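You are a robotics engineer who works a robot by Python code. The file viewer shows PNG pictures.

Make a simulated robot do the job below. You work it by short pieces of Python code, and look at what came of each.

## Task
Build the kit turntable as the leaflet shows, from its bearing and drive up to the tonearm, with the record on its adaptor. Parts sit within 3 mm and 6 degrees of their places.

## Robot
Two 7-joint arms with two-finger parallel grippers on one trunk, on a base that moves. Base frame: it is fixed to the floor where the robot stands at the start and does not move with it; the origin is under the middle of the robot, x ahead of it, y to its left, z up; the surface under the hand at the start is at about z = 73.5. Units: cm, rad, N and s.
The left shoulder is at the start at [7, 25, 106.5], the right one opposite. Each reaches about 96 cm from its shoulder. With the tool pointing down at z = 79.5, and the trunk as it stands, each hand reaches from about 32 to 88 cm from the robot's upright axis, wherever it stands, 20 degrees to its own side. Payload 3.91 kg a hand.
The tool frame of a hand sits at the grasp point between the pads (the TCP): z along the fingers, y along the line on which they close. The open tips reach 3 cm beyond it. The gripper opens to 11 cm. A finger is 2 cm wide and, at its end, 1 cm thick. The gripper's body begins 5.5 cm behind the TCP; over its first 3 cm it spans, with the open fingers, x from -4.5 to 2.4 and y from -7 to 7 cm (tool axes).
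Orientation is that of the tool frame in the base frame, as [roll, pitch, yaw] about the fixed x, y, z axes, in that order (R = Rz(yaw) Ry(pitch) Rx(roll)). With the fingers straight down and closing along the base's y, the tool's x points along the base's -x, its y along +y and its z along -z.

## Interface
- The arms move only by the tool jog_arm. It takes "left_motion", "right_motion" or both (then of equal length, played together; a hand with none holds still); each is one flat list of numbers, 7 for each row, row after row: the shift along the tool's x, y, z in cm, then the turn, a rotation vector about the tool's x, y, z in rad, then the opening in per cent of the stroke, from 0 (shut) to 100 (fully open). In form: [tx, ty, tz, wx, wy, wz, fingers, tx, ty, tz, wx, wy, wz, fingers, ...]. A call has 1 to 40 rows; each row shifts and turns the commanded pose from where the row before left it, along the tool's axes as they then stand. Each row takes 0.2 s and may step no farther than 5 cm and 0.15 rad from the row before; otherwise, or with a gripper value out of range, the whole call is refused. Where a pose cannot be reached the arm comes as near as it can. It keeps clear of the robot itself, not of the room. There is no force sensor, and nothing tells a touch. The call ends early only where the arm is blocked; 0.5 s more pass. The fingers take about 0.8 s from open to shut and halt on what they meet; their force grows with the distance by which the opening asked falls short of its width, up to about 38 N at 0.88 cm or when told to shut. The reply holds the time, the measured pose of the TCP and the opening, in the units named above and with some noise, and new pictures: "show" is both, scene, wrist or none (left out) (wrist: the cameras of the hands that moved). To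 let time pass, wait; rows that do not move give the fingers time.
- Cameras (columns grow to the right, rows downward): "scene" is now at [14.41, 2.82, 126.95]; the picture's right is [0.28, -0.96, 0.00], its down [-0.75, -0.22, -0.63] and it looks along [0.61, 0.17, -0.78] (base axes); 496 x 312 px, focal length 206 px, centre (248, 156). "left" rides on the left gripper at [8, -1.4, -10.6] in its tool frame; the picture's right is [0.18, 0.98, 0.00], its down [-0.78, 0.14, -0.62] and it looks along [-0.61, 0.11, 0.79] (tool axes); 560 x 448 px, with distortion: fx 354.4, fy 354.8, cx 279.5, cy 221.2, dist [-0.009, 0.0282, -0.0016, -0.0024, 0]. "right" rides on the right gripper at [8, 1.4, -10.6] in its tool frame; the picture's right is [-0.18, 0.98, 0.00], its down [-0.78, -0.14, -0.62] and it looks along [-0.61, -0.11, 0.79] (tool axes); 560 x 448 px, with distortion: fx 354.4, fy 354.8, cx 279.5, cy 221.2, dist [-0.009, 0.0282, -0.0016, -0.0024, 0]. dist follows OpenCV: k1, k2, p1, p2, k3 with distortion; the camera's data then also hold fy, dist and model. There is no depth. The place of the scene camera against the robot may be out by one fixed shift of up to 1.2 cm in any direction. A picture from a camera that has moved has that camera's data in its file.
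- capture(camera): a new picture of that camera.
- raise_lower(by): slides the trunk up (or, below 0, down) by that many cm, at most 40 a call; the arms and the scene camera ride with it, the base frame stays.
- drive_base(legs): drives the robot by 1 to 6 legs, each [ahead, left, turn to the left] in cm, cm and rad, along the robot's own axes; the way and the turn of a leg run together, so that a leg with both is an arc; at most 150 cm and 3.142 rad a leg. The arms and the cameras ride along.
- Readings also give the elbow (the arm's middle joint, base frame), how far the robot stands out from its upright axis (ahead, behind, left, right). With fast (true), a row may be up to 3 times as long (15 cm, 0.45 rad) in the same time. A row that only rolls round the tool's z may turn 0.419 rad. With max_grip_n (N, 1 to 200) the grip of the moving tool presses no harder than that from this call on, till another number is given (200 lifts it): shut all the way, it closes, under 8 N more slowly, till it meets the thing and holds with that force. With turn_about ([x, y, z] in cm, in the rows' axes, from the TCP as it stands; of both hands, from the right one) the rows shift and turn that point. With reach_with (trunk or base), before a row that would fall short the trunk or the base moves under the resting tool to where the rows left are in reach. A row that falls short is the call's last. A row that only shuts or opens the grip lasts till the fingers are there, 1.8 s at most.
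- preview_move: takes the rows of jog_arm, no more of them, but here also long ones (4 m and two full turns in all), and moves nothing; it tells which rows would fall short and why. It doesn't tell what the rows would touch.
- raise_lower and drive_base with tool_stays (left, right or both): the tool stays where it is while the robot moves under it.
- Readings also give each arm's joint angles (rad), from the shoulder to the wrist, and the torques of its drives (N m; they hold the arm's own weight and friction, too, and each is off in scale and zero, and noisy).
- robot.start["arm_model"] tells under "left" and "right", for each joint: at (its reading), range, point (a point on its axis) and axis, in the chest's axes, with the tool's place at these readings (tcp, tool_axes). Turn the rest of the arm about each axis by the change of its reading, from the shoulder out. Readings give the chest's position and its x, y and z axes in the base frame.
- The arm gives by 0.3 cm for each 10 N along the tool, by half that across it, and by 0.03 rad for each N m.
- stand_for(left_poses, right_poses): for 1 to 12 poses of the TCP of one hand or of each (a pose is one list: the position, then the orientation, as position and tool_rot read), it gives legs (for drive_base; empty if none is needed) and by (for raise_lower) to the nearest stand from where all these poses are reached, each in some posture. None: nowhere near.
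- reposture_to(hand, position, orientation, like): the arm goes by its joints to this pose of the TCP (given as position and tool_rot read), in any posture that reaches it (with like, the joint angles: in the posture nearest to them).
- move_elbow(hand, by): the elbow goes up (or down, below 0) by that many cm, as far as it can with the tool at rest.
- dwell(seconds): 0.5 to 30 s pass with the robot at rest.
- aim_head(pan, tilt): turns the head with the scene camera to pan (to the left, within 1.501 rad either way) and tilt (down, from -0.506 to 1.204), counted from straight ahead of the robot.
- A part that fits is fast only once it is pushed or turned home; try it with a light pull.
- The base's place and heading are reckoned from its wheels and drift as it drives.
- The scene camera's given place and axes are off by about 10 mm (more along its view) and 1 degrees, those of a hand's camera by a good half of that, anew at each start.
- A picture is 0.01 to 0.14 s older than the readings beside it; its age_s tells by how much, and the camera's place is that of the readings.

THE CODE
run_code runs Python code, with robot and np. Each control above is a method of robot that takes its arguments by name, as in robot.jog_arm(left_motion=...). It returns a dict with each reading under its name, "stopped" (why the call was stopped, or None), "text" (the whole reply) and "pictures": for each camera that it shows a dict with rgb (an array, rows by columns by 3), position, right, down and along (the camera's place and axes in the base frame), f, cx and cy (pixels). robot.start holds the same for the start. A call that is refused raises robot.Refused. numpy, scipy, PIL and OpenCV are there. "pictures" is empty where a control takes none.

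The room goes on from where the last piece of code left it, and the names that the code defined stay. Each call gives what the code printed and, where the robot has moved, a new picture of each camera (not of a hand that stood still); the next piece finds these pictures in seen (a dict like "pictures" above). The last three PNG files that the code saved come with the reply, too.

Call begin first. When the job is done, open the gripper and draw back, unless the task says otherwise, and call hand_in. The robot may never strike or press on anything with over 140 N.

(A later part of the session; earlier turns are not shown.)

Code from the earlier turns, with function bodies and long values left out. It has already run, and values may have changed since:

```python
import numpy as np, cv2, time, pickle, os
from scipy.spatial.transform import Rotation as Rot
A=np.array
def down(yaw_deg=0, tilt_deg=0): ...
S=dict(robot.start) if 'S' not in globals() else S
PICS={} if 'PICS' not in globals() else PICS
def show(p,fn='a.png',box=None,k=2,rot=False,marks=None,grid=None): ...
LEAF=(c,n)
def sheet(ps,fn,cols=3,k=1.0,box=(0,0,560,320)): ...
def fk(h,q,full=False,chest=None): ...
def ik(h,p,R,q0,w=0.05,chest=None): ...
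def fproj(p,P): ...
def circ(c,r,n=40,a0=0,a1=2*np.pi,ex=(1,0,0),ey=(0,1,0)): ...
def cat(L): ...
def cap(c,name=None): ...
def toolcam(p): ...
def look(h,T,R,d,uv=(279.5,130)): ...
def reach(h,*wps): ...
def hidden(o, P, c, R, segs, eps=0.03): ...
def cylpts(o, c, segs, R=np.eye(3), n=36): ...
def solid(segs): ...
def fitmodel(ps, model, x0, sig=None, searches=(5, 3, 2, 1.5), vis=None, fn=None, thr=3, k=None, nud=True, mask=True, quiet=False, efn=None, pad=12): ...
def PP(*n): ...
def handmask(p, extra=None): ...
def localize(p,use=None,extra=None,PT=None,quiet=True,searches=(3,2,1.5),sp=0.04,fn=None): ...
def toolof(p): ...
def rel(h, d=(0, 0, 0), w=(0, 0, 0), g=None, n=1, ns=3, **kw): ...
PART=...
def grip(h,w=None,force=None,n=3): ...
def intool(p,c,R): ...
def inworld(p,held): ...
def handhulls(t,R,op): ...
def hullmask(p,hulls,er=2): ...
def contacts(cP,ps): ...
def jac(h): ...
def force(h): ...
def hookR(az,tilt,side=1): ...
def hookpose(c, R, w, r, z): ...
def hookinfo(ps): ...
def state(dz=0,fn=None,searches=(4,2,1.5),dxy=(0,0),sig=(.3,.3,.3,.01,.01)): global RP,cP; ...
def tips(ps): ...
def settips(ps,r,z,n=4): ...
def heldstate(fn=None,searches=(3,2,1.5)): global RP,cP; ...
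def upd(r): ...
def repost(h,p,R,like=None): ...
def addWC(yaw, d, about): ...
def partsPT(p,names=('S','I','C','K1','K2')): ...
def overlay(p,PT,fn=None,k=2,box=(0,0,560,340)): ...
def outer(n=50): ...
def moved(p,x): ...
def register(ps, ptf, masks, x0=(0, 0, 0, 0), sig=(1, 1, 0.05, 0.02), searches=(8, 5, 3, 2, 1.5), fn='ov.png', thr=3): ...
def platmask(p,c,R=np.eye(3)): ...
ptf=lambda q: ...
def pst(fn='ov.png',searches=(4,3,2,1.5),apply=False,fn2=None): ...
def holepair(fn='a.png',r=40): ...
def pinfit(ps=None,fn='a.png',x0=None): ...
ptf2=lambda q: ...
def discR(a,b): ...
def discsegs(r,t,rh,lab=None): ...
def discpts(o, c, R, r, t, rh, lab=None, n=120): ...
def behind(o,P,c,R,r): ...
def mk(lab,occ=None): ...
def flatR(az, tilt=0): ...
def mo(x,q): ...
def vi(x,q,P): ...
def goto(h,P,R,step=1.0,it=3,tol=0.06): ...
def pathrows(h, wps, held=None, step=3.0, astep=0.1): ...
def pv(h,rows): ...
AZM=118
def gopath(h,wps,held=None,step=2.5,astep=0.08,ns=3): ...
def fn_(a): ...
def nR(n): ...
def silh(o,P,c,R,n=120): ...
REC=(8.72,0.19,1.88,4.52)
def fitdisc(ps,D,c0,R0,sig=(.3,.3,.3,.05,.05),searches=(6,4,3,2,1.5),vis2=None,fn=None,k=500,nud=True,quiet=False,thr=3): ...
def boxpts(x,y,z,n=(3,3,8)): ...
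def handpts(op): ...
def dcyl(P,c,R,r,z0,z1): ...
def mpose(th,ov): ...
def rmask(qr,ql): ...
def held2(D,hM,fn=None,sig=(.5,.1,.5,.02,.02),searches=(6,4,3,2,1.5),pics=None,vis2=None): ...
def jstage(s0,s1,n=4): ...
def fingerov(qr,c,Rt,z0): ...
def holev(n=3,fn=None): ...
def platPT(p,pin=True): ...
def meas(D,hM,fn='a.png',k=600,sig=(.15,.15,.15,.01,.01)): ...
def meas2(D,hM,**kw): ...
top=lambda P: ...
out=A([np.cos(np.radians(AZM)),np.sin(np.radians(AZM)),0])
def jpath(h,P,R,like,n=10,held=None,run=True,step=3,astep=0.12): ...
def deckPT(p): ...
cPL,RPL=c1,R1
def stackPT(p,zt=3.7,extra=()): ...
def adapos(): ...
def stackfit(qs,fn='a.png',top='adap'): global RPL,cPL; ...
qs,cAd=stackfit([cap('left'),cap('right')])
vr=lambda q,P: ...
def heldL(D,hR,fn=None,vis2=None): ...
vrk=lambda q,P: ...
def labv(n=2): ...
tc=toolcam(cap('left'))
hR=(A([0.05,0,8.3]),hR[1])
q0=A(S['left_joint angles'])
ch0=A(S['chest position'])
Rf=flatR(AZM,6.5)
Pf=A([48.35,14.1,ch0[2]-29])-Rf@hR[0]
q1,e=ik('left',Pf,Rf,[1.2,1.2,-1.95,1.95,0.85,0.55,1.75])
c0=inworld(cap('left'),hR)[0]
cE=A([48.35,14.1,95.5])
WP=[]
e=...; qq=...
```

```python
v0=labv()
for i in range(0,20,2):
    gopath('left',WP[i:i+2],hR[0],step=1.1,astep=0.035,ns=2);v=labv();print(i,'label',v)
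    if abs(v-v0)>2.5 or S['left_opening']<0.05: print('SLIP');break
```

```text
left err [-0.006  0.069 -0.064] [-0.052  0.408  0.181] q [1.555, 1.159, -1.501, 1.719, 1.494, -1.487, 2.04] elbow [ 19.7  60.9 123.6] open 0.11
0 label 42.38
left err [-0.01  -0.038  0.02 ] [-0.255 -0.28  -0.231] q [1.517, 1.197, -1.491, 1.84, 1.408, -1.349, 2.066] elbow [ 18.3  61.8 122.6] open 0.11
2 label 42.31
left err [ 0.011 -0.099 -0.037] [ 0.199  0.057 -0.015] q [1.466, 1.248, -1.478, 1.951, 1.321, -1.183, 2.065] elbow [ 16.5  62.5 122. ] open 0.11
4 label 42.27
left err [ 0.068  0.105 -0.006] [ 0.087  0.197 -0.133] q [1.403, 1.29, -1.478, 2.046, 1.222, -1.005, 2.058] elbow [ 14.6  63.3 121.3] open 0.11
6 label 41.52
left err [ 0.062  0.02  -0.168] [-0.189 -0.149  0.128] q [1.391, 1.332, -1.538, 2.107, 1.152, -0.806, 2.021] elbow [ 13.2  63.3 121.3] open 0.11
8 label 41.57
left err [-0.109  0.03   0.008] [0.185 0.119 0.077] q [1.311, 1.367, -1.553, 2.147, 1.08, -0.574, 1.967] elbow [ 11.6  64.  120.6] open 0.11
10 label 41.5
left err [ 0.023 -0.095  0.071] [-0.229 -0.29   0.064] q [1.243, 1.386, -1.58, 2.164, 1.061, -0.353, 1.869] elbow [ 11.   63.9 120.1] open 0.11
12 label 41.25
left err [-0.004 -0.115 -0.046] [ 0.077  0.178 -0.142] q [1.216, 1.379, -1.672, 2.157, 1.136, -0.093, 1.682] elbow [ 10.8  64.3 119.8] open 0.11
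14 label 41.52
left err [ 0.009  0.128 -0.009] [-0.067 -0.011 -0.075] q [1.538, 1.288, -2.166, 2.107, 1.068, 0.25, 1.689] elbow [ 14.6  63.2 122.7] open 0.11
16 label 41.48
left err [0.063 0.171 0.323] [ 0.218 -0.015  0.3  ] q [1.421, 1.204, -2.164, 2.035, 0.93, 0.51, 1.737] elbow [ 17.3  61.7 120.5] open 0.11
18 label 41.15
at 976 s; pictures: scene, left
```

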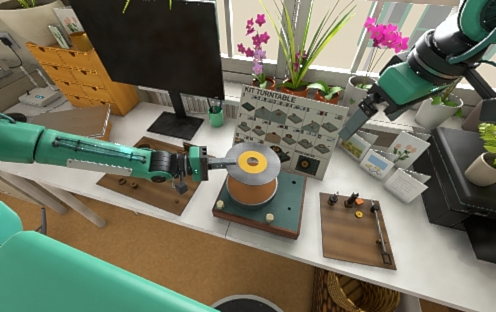

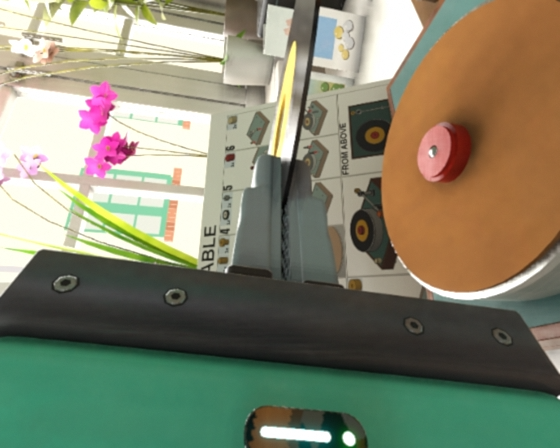

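```python
Rw=down(45,-8);Pw=look('right',[48.35,14.1,95.3],Rw,24,uv=(285,110));print(Pw)
if reach('right',(Pw+[0,-8,4],Rw),(Pw,Rw)): gopath('right',[(Pw+[0,-8,4],Rw),(Pw,Rw)],step=3,astep=0.1)
upd(robot.raise_lower(by=-8.3))
def measR(hR,fn='a.png'):
    ql,qr=cap('left'),cap('right');c,R=inworld(ql,hR);out=[]
    t,Rt=toolof(ql);hl=handhulls(t,Rt,ql['open'])+[t+boxpts((3,11),(-4.5,4.5),(-14,-7.5),(2,2,2))@Rt.T]
    for q in(ql,qr):
        P,T=deckPT(q);v=~behind(q['position'],P,c,R,8.9)
        if q is qr: m=hullmask(q,hl);uv=np.clip(fproj(q,P).astype(int),0,[559,447]);v&=m[uv[:,1],uv[:,0]]>0
        out.append(localize(q,PT=(P[v],T[v]),sp=0.06))
    ql,qr=out;qr['mask']=rmask(qr,ql);ql['mask']=handmask(ql);c0,R0=inworld(ql,hR);segs=PART['adap'];nA=len(cylpts(ql['position'],cAd,segs,RPL,48)[0])
    RR=lambda x:R0@Rot.from_rotvec([x[3],x[4],0]).as_matrix()
    def mo(x,q): return cat([discpts(q['position'],c0+x[:3],RR(x),*REC)[:2],cylpts(q['position'],cAd+x[5:8],segs,RPL,48)])
    def vi(x,q,P):
        o=q['position'];c=c0+x[:3];R=RR(x);v=np.ones(len(P),bool);v[:-nA]=silh(o,P[:-nA],c,R)&~hidden(o,P[:-nA],cAd+x[5:8],RPL,[(1.95,0,1.2)]);Q=P[-nA:]
        v[-nA:]=~hidden(o,Q,cAd+x[5:8],RPL,solid(segs))&~(behind(o,Q,c,R,8.8)&~behind(o,Q,c+R[:,2]*0.1*np.sign(R[2,2]),R,1.66))
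        if q['cam']=='left': v[-nA:]&=~hidden(o,Q,c,R,[(8.8,-.2,.2)])
        return v
    x,im=fitmodel([ql,qr],mo,np.zeros(8),(.15,.15,.15,.01,.01,.15,.15,.02),(4,3,2,1.5),vi,None,k=600,quiet=True)
    c=c0+x[:3];a=cAd+x[5:8]+RPL@[0,0,1.0];d=(a-c)[:2];print('rec',c,'adaptor',a,'d',d,'n',RR(x)[:,2],'held',intool(ql,c,RR(x))[0],'open',ql['open'])
    if fn:
        ims=[]
        for q,r in((qr,45),(ql,70)):
            u,v=fproj(q,a)[0];P,T=mo(x,q);k=vi(x,q,P);ims.append(overlay(q,(P[k],T[k]),k=350/r,box=(int(u-r),int(v-r),int(u+r),int(v+r))))
        sheet(ims,fn,cols=2)
    return c,RR(x),d,ql,qr
c,R,d,ql,qr=measR(hR)
```

```text
[ 49.122  14.368 108.201]
right err [-0.069  0.199 -0.129] [-0.453  0.083 -0.139] q [1.873, -0.101, -1.873, 1.312, -1.115, 1.452, -2.618] elbow [ 40.4 -18.8 135. ] open 11.01
rec [48.138 13.99  87.232] adaptor [48.289 14.048 85.371] d [0.151 0.058] n [ 0.053 -0.097  0.994] held [0.111 0.021 8.244] open 0.11
at 981 s; pictures: scene, right, left, a.png
```

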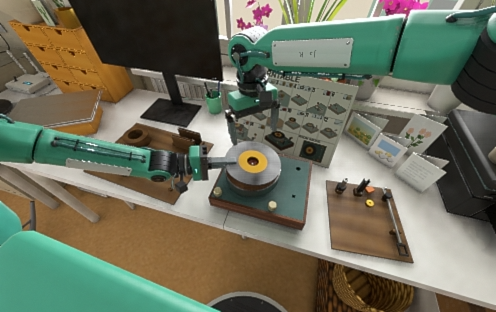

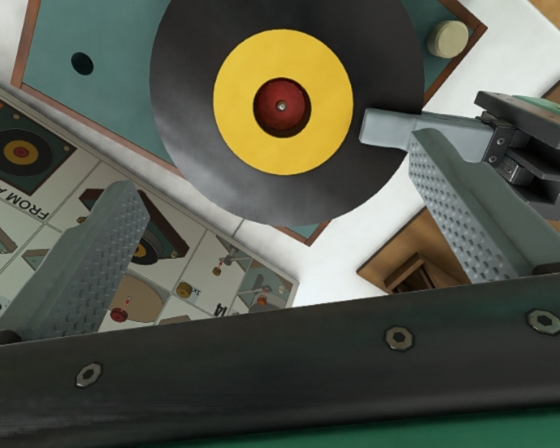

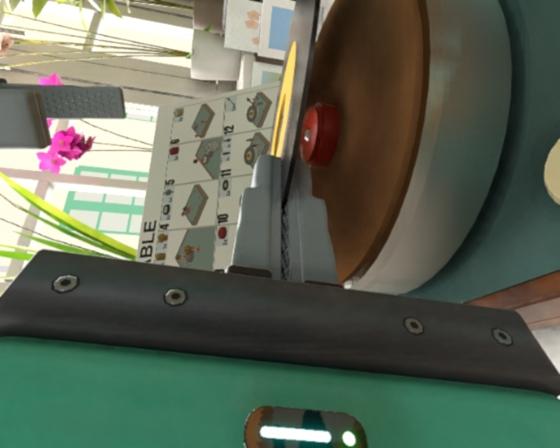

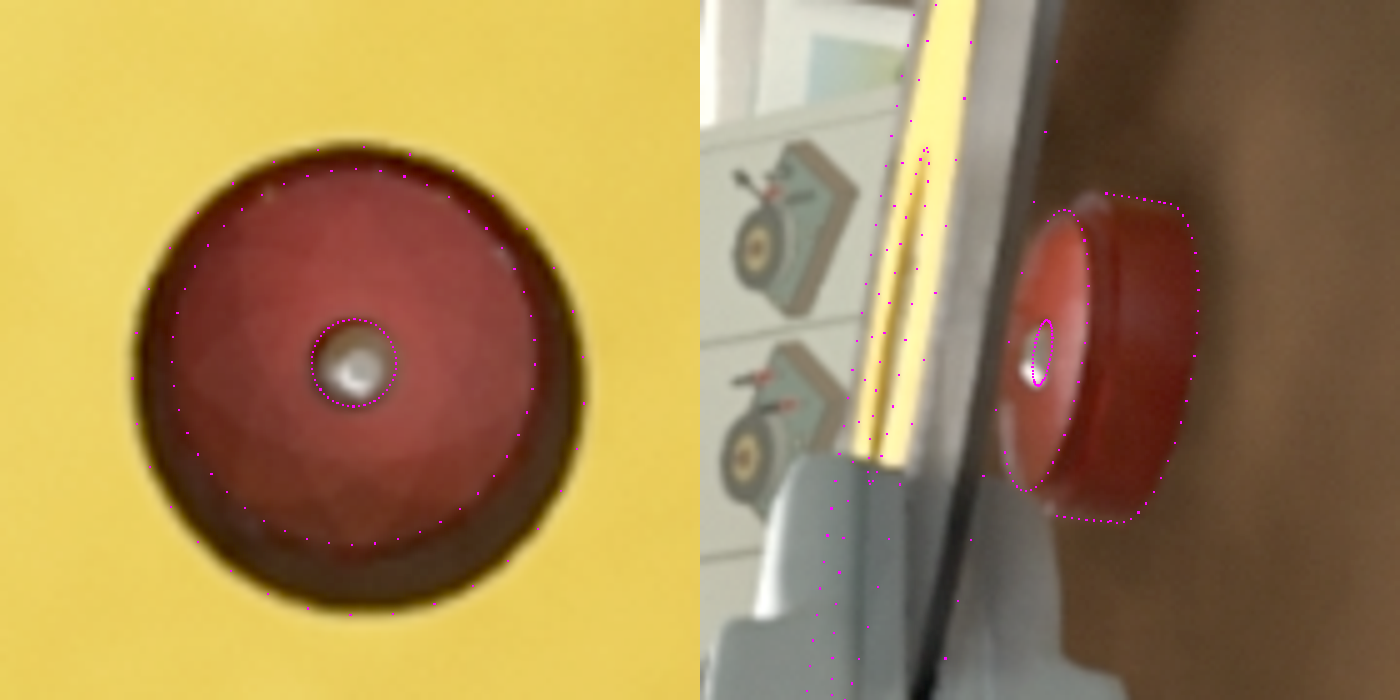

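```python
hR=(A([0.09,0.01,8.27]),hR[1])
Rt_=Rot.from_rotvec(np.cross([0,0,1.],RPL[:,2])).as_matrix()@flatR(AZM,6.2)
t,R0=toolof(ql);w=Rot.from_matrix(Rt_@R0.T).as_rotvec();rel('left',A([d[0],d[1],0])-np.cross(w,R0@hR[0]),w,n=3)
upd(robot.raise_lower(by=-1.0));c,R,d,ql,qr=measR(hR,None)
for i in range(4):
    if np.linalg.norm(d)<0.05: break
    rel('left',[d[0]*.8,d[1]*.8,0]);c,R,d,ql,qr=measR(hR,None)
def clear(c,R,ql):
    t,Rt=toolof(ql);top=lambda P:((P-cAd)@RPL)[...,2];o=ql['open']/2
    print('  finger over mat',top(t+A([[0,1.1+o,2.5],[0,1.53+o,-0.1]])@Rt.T),'far edge %.2f'%top(c+Rt[:,2]*8.55-[0,0,.095]),'centre %.2f'%top(c))
clear(c,R,ql)
if np.linalg.norm(d)<0.08:
    for z in(85.8,85.55):
        upd(robot.raise_lower(by=float(z-c[2])));c,R,d,ql,qr=measR(hR);clear(c,R,ql)
```

```text
rec [48.398 14.065 86.189] adaptor [48.302 14.056 85.36 ] d [-0.095 -0.01 ] n [ 0.029 -0.083  0.996] held [0.156 0.008 8.209] open 0.11
rec [48.28  14.018 86.043] adaptor [48.296 14.04  85.354] d [0.016 0.022] n [ 0.031 -0.083  0.996] held [0.107 0.009 8.238] open 0.11
  finger over mat [1.2   1.066] far edge 0.63 centre 1.69
rec [48.201 14.053 85.827] adaptor [48.313 14.036 85.352] d [ 0.112 -0.017] n [ 0.032 -0.083  0.996] held [0.104 0.005 8.253] open 0.11
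  finger over mat [0.985 0.852] far edge 0.41 centre 1.48
rec [48.242 14.015 85.625] adaptor [48.297 14.048 85.351] d [0.054 0.033] n [ 0.031 -0.084  0.996] held [ 0.124 -0.012  8.207] open 0.11
  finger over mat [0.764 0.633] far edge 0.20 centre 1.27
at 985 s; pictures: scene, right, left, a.png
```

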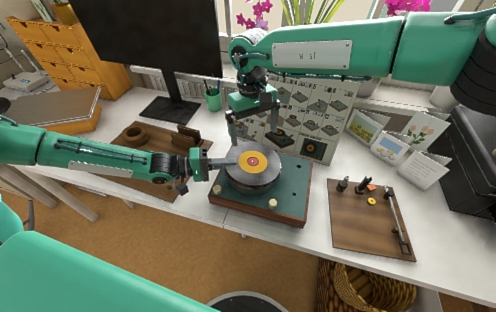

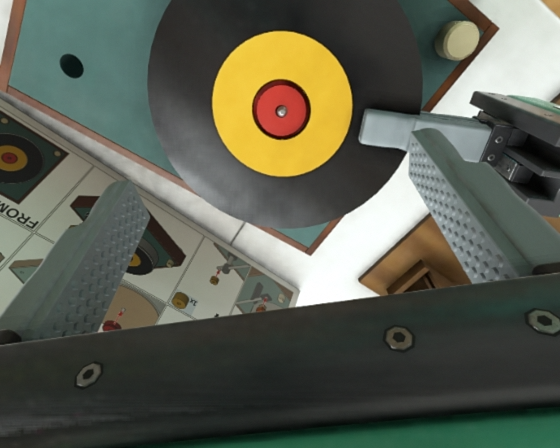

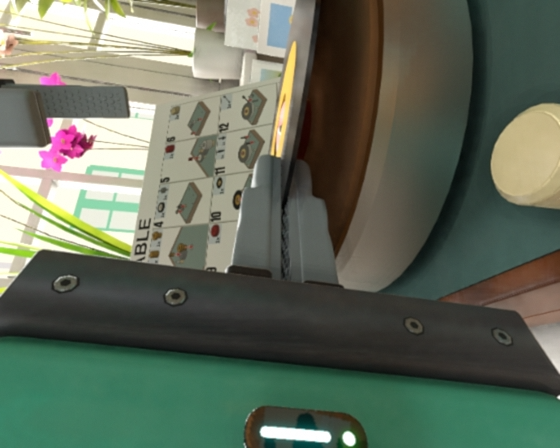

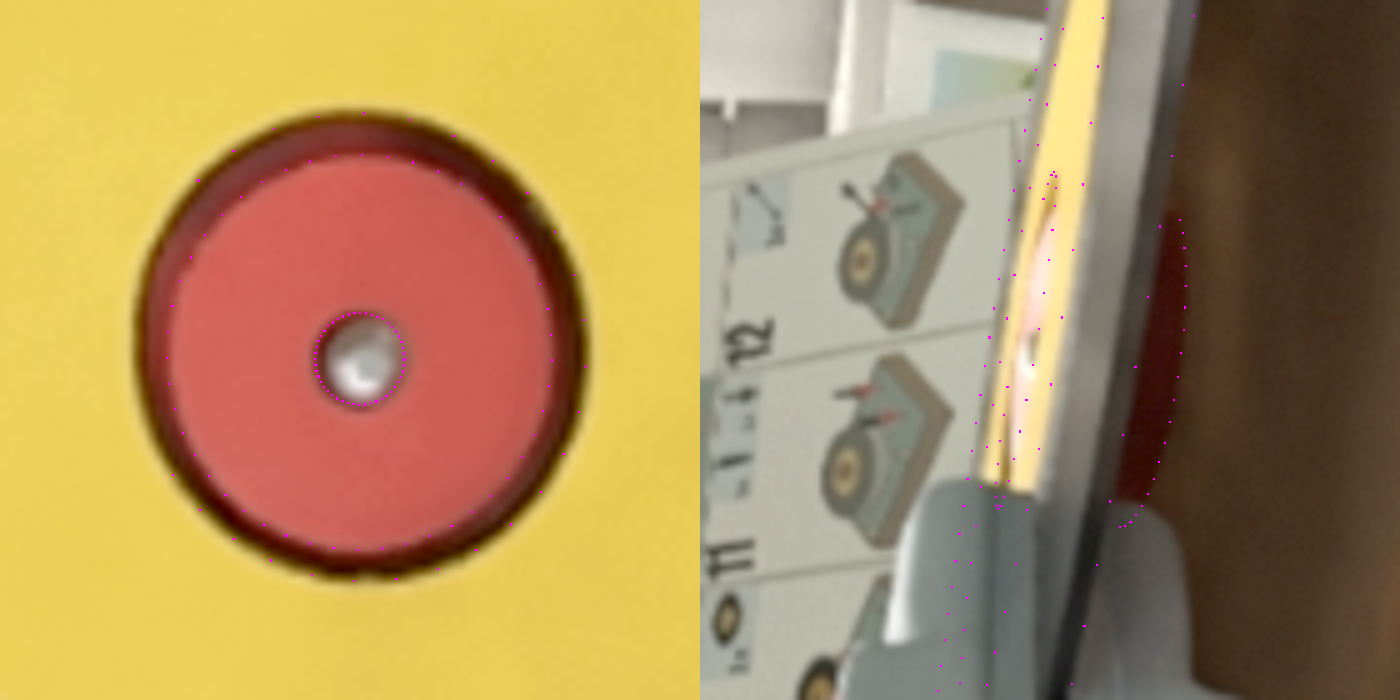

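```python
rel('left',[0.05,0.03,0]);upd(robot.raise_lower(by=-0.15));c,R,d,ql,qr=measR(hR,None);clear(c,R,ql)
assert np.linalg.norm(d)<0.09
grip('left',0.65,n=4);qa=cap('left')
rel('left',out*1.6+[0,0,-0.1],n=5);qb=cap('left');qrb=cap('right')
rel('left',out*2.8+[0,0,-0.12],n=10);qc=cap('left');qrc=cap('right')
sheet([show(q,None,box=(200,0,480,300),k=2.0,rot=False).rotate(-90,expand=True) for q in(qa,qb,qc)]+[show(q,None,box=(210,40,350,180),k=4) for q in(qrb,qrc)],'a.png',cols=3)
```

```text
rec [48.357 14.106 85.375] adaptor [48.289 14.069 85.362] d [-0.068 -0.037] n [ 0.032 -0.082  0.996] held [0.124 0.012 8.205] open 0.11
  finger over mat [0.53  0.395] far edge -0.04 centre 1.02
open 0.62
at 993 s; pictures: scene, left, a.png
```

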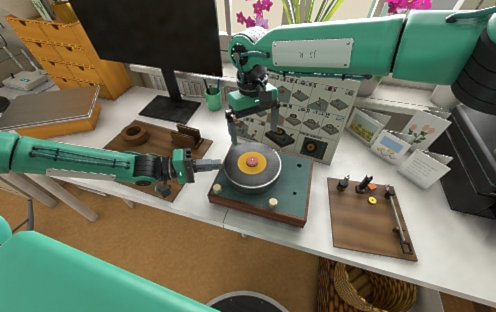

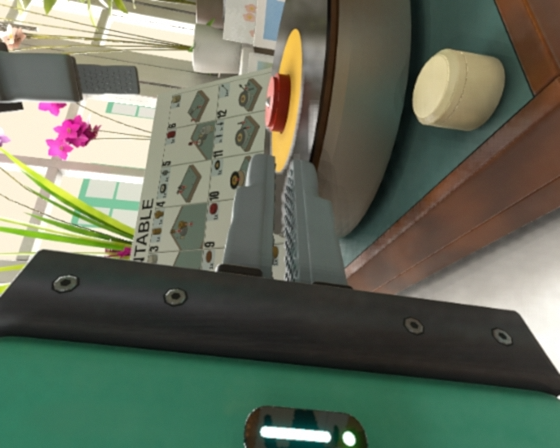

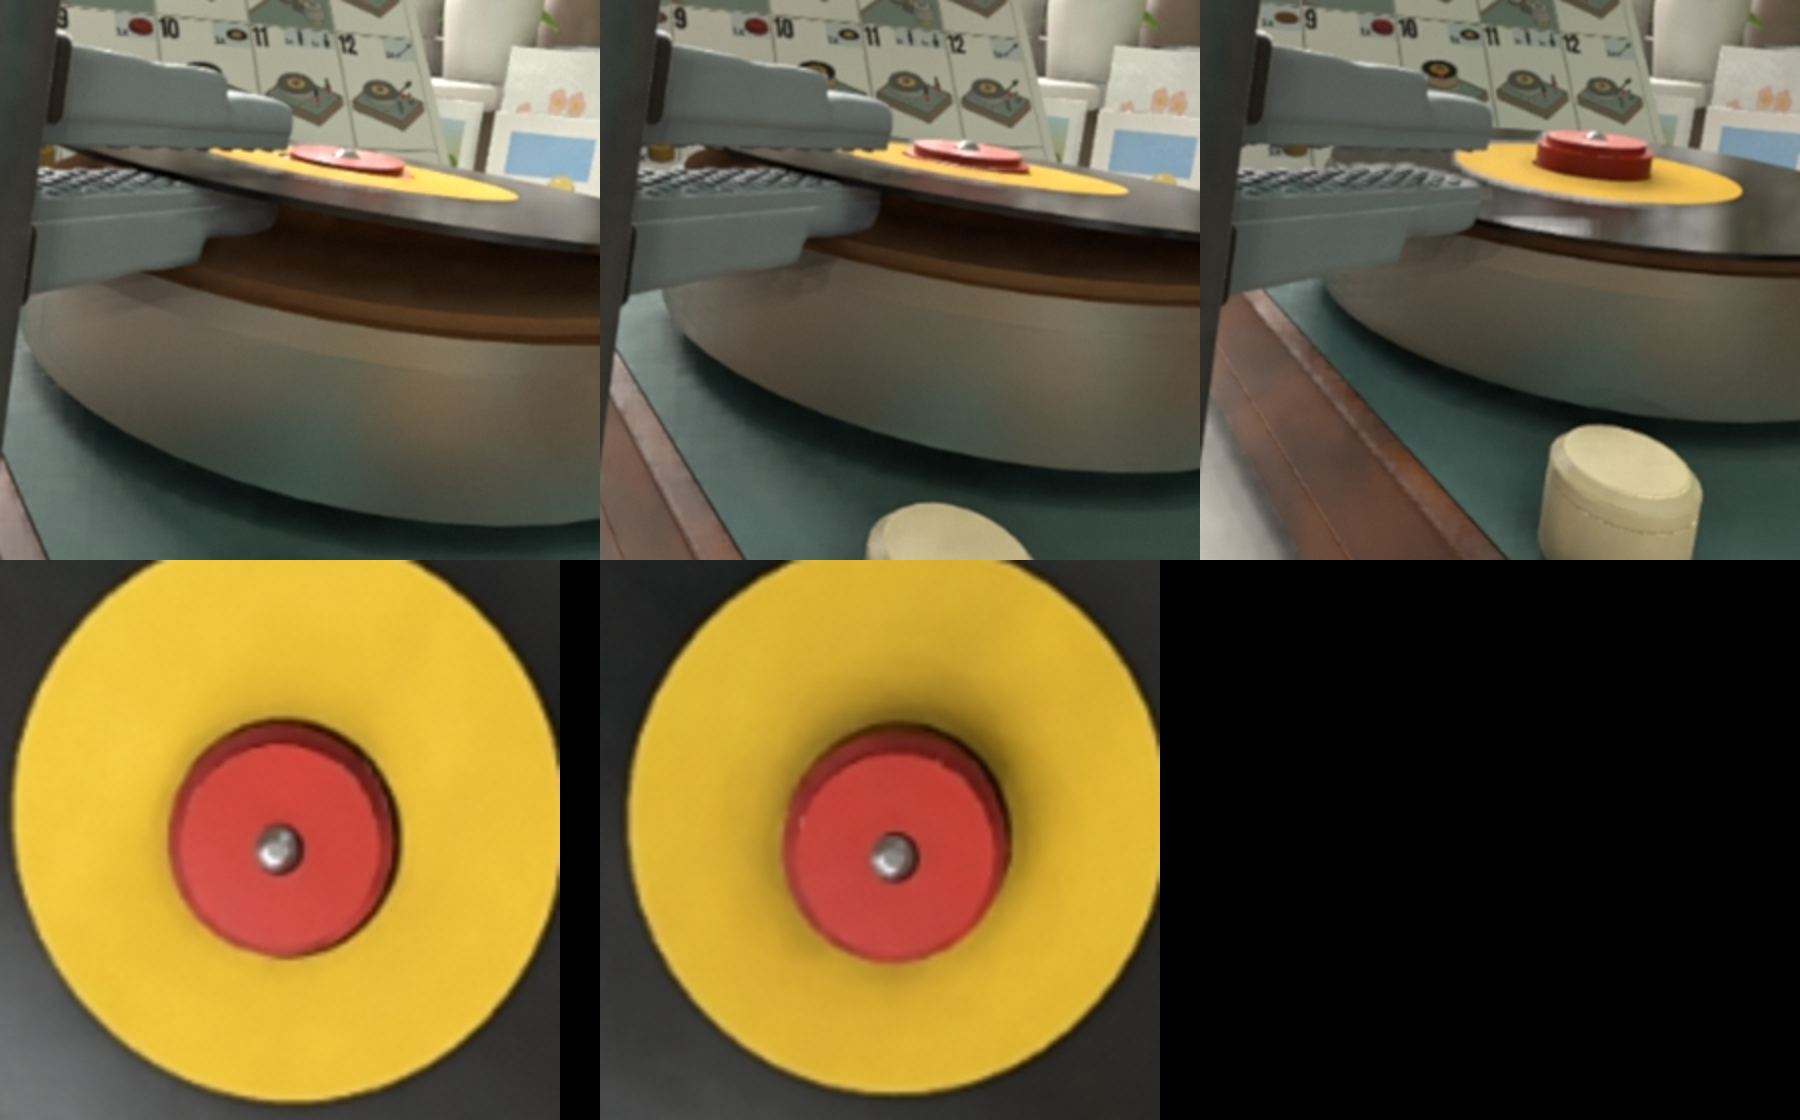

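```python
def stack(fn='a.png',qs=None):
    global cPL,RPL,cAd
    ql,qr=(cap('left'),cap('right')) if qs is None else qs;t,Rt=toolof(ql);hl=handhulls(t,Rt,ql['open'])+[t+boxpts((3,11),(-4.5,4.5),(-14,-7.5),(2,2,2))@Rt.T];out=[]
    for q in(ql,qr):
        P,T=deckPT(q);v=np.ones(len(P),bool)
        if q is qr: m=hullmask(q,hl);uv=np.clip(fproj(q,P).astype(int),0,[559,447]);v&=m[uv[:,1],uv[:,0]]>0
        out.append(localize(q,PT=(P[v],T[v]),sp=0.06))
    ql,qr=out;qr['mask']=rmask(qr,ql);ql['mask']=handmask(ql);RR=lambda x:Rot.from_rotvec([x[3],x[4],0]).as_matrix()@RPL
    sP=[(9.0,0,3.4,'tsb')];sR=[(8.72,3.7,3.89,'t'),(4.52,3.7,3.89,'tx')];sA=[(1.853,3.9,4.55,'s'),(1.608,4.55,4.88,'t'),(0.374,4.55,4.88,'tx')]
    mo=lambda x,q:cat([cylpts(q['position'],cPL+x[:3],sP,RR(x),120),cylpts(q['position'],cPL+x[:3]+x[5:8],sR,RR(x),90),cylpts(q['position'],cPL+x[:3]+x[8:11],sA,RR(x),40)])
    x,_=fitmodel([ql,qr],mo,np.zeros(11),(.2,.2,.05,.03,.03,.06,.06,.1,.05,.05,.05),(4,3,2,1.5),lambda x,q,P:~hidden(q['position'],P,cPL+x[:3],RR(x),solid(sP+sR+sA)),fn,k=650,quiet=True)
    R=RR(x);cPL=cPL+x[:3];RPL=R;cAd=cPL+R@[0,0,3.7]+x[8:11];cRe=cPL+R@[0,0,3.8]+x[5:8];B=A([48.508,14.086,0])
    print('platter',cPL-B,'lean',np.degrees(R[:2,2]),'record',cRe-B,'adaptor mid',cAd+R@[0,0,.6]-B);return ql,qr
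ql,qr=stack()
```

```text
platter [-0.123  0.079 80.683] lean [-0.765  1.606] record [-0.218  0.253 84.437] adaptor mid [-0.166  0.196 84.959]
at 993 s; pictures: a.png
```

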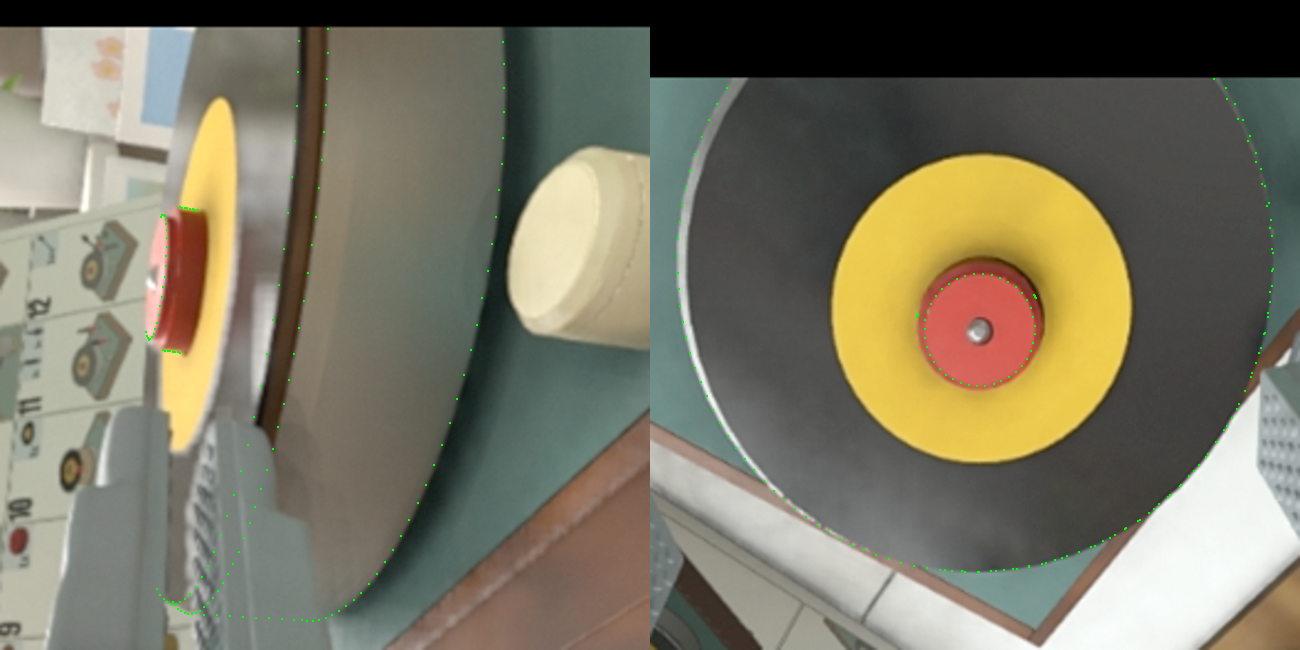

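```python
AZN=105;outN=A([np.cos(np.radians(AZN)),np.sin(np.radians(AZN)),0]);Rn=flatR(AZN,7)
tipat=lambda r,z=82.4:A([48.508,14.086,z])+outN*r
rel('left',out*1.2,n=2);grip('left',None,10)
gopath('left',[(tipat(11,85.6),Rn),(tipat(10.6),Rn)],A([0,0,3.]),step=1.2,astep=0.04)
def tipr(ql):
    t,R=toolof(ql);tip=t+R@[0,0,3];c=cPL+RPL[:,2]*(tip[2]-cPL[2]);print('  tip r %.2f z %.2f gap %.2f'%((tip-A([48.508,14.086,0]))@outN,tip[2],np.linalg.norm((tip-c)[:2])-9));return (tip-A([48.508,14.086,0]))@outN
ql,qr=stack(None);r=tipr(ql)
rel('left',-outN*(r-9.35),n=3);ql,qr=stack();r=tipr(ql)
```

```text
open 0.0
left err [ 0.128  0.028 -0.184] [-0.076  0.276 -0.152] q [1.363, 1.203, -2.126, 1.78, 0.377, 0.791, 2.211] elbow [ 17.1  61.7 110.1] open 0.0
platter [-0.122  0.088 80.679] lean [-0.737  1.57 ] record [-0.221  0.251 84.449] adaptor mid [-0.175  0.199 84.971]
  tip r 10.68 z 82.56 gap 1.51
platter [-0.128  0.089 80.662] lean [-0.601  1.343] record [-0.222  0.241 84.435] adaptor mid [-0.179  0.208 84.952]
  tip r 9.40 z 82.46 gap 0.24
at 999 s; pictures: scene, left, a.png
```

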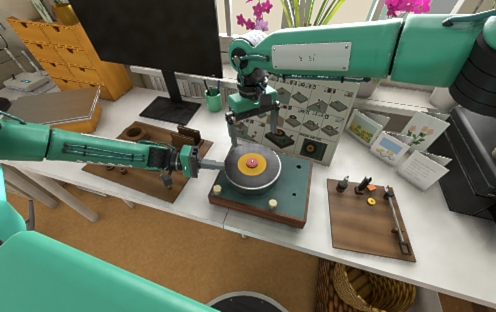

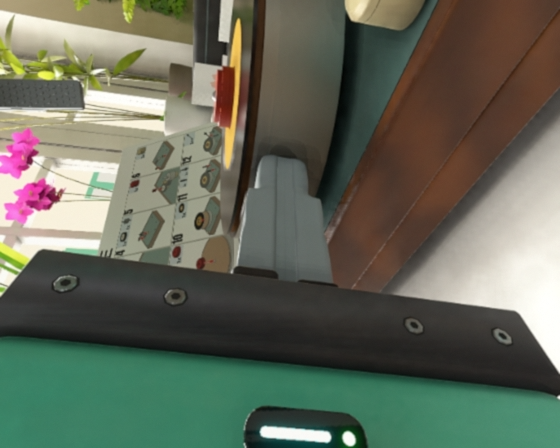

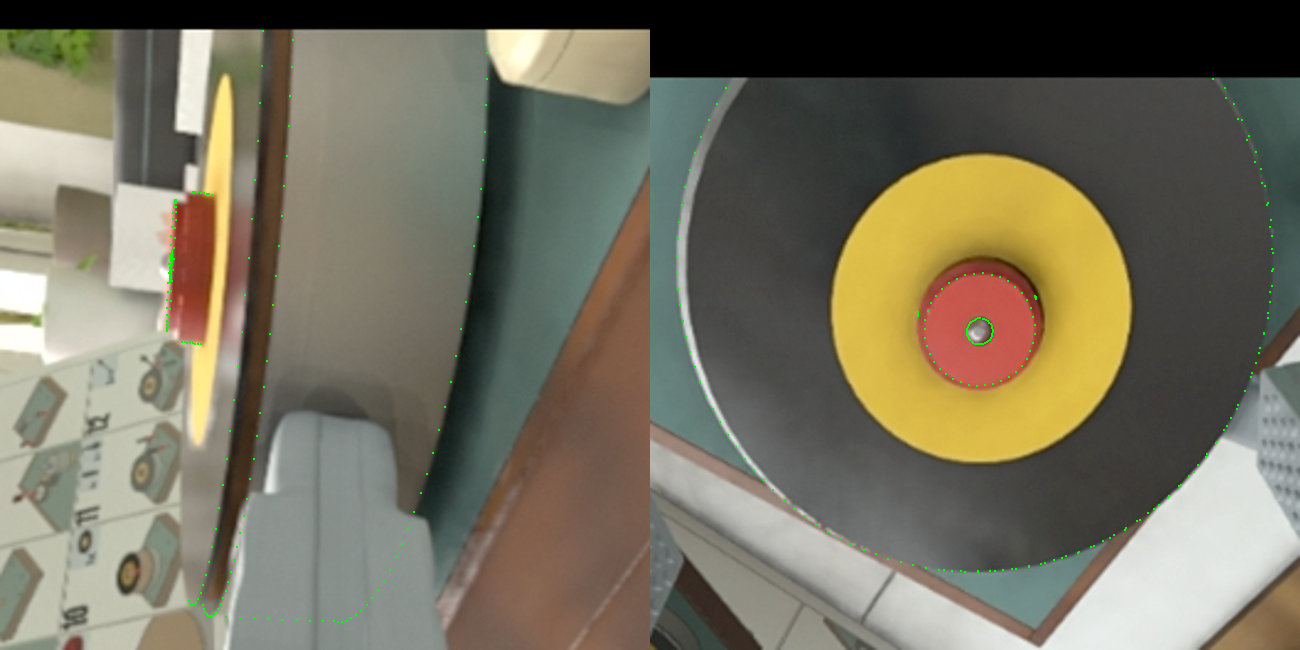

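```python
for i in range(9):
    rel('left',-outN*0.1);ql,qr=stack(None);r=tipr(ql)
    o=(cAd-A([48.508,14.086,0]))@outN
    if o<-0.1 or r<8.8: break
rel('left',outN*1.0,n=3);upd(robot.dwell(seconds=2));ql,qr=stack()
```

```text
platter [-0.117  0.097 80.659] lean [-0.568  1.35 ] record [-0.211  0.251 84.433] adaptor mid [-0.176  0.21  84.954]
  tip r 9.27 z 82.45 gap 0.10
platter [-0.121  0.093 80.664] lean [-0.645  1.238] record [-0.219  0.239 84.438] adaptor mid [-0.184  0.199 84.969]
  tip r 9.24 z 82.44 gap 0.08
platter [-0.142  0.038 80.668] lean [-1.027  0.096] record [-0.26   0.109 84.448] adaptor mid [-0.219  0.074 85.001]
  tip r 9.19 z 82.50 gap 0.10
platter [-0.119  0.036 80.67 ] lean [-1.003  0.134] record [-0.238  0.113 84.445] adaptor mid [-0.192  0.068 84.989]
  tip r 9.15 z 82.48 gap 0.07
platter [-0.096 -0.035 80.663] lean [-0.87   0.027] record [-0.2    0.033 84.443] adaptor mid [-0.152 -0.018 84.984]
  tip r 9.02 z 82.49 gap 0.02
platter [-0.079 -0.1   80.667] lean [-0.537  0.005] record [-0.167 -0.03  84.451] adaptor mid [-0.122 -0.082 84.992]
  tip r 8.96 z 82.51 gap 0.03
platter [-0.027 -0.178 80.689] lean [-0.677  0.21 ] record [-0.125 -0.09  84.461] adaptor mid [-0.065 -0.171 84.968]
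  tip r 8.75 z 82.47 gap -0.09
platter [-0.02  -0.152 80.684] lean [-0.056 -0.072] record [-0.082 -0.085 84.466] adaptor mid [-0.019 -0.165 84.992]
at 1008 s; pictures: scene, left, a.png
```

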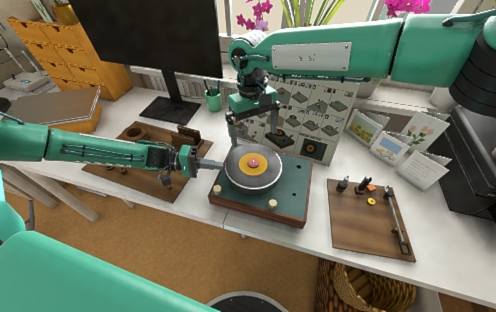

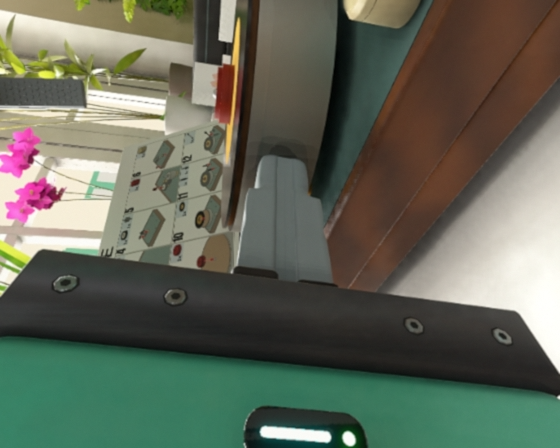

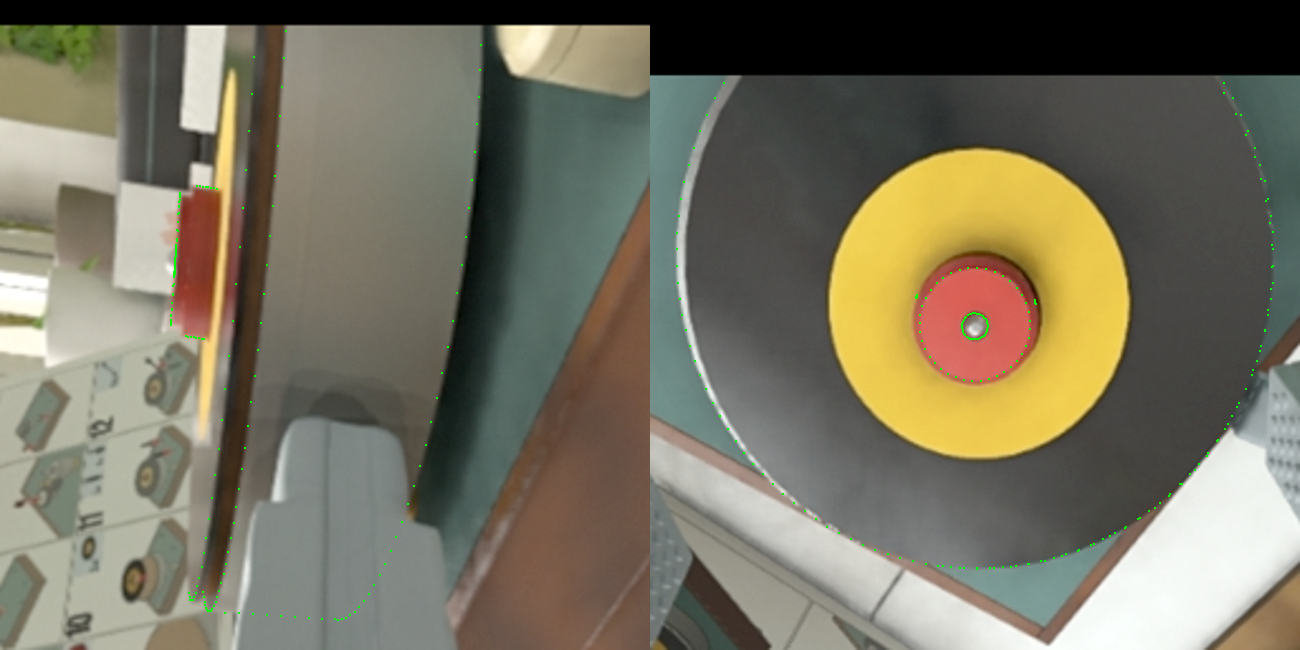

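```python
rel('left',outN*2+[0,0,4],n=3,ns=0);upd(robot.raise_lower(by=13.0))
gopath('right',[([47,-6,113],down(30,0)),([46,-18,112],down(10,0))],step=3,astep=0.1)
wps=jpath('left',[44,38,106],down(0,0),[1.6,1.1,-1.6,2.0,1.4,-1.6,0.9],run=False)
print([k for k in PICS if not k[:2] in('GR','GL','MK','DM')]);print(type(LEAF))
ks=['TR%d'%i for i in range(8)]
sheet([show(PICS[k],None,box=(0,0,560,320),k=0.9,rot=True) for k in ks],'a.png',cols=4)
```

```text
right err [ 0.142  0.152 -0.14 ] [-0.1    0.041  0.176] q [2.082, 0.726, -2.087, 2.03, -1.293, 1.267, -2.15] elbow [ 29.6 -50.4 141.8] open 11.01
q1 [ 1.545  1.255 -1.605  2.031  1.538 -1.521  0.776] hand box [33.  25.4 94.4] [ 60.   51.7 129. ] rec 7.2
['leaf0', 'L1', 'L2', 'L3', 'L4', 'L5', 'L6', 'L7', 'L8', 'L9', 'P0', 'R0', 'CR0', 'CR1', 'CR2', 'CR3', 'CR4', 'CR5', 'CR6', 'CR7', 'CR8', 'CR9', 'CR10', 'CR11', 'CR12', 'CR13', 'CR14', 'CR15', 'CR16', 'CR17', 'CR18', 'CL0', 'CL1', 'CL2', 'CL3', 'CL4', 'CL5', 'CL6', 'CL7', 'CL8', 'CL9', 'CL10', 'CL11', 'CL12', 'CL13', 'CL14', 'CL15', 'CL16', 'TL0', 'TL1', 'TL2', 'TL3', 'TL4', 'TL5', 'TL6', 'TL7', 'TL8', 'sc1.5', 'sc-1.5', 'sc0.9', 'sc-0.8', 'H0', 'M0', 'S0', 'pad_in', 'TR0', 'TR1', 'TR2', 'TR3', 'TR4', 'TR5', 'TR6', 'TR7', 'TL9', 'TL10', 'RK0', 'RK1', 'MIDL', 'MIDR', 'PLT0', 'PLT1', 'DROP0', 'DROP1', 'M2L0', 'M2L1', 'M2R0', 'M2R1']
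<class 'tuple'>
at 1015 s; pictures: scene, right, left
```

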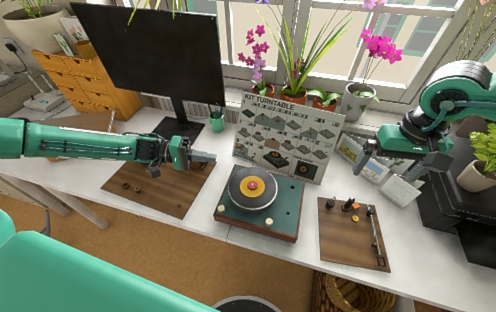

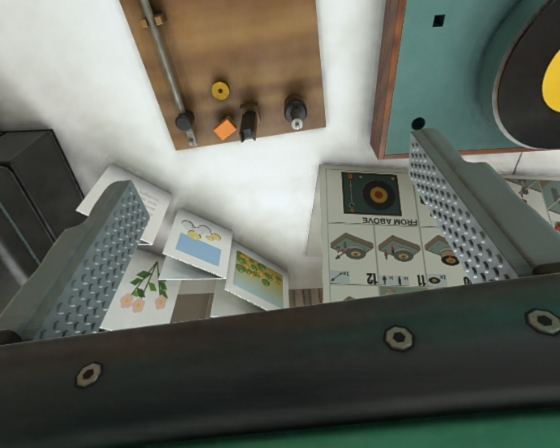

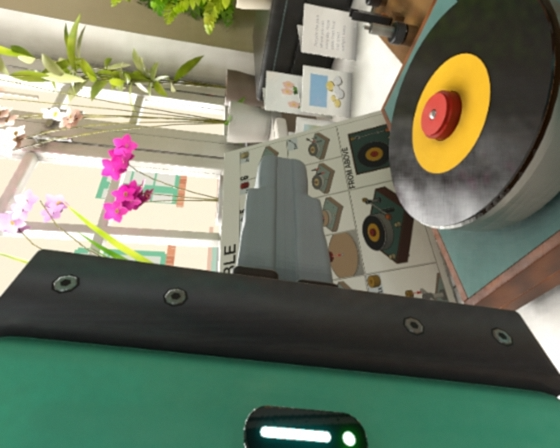

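```python
gopath('left',wps,step=3,astep=0.12);grip('left',11)
print(LEAF)
def crop(p,P,r,k=480,g=0.6):
    u,v=fproj(p,P)[0];d=np.linalg.norm(A(P)-p['position']);rp=r*354/d;return show(p,None,box=(u-rp,v-rp,u+rp,v+rp),k=k/2/rp,rot=True).point(lambda v:int(255*(v/255)**g))
sheet([crop(PICS[k],[55.6,-19.5,78.5],8) for k in ks],'a.png',cols=4)
ims=[show(PICS[k],None,box=(0,0,560,320),k=1.1,rot=True) for k in['L%d'%i for i in range(1,10)]];sheet(ims,'b.png',cols=3)
```

```text
left err [-0.17   0.005 -0.12 ] [0.091 0.115 0.042] q [2.002, 1.216, -2.129, 2.042, 1.63, -1.367, 0.78] elbow [ 16.4  62.3 132.5] open 0.0
open 10.99
(array([70.796,  9.576, 82.276]), array([-0.88 ,  0.045,  0.472]))
at 1021 s; pictures: scene, left, a.png, b.png
```

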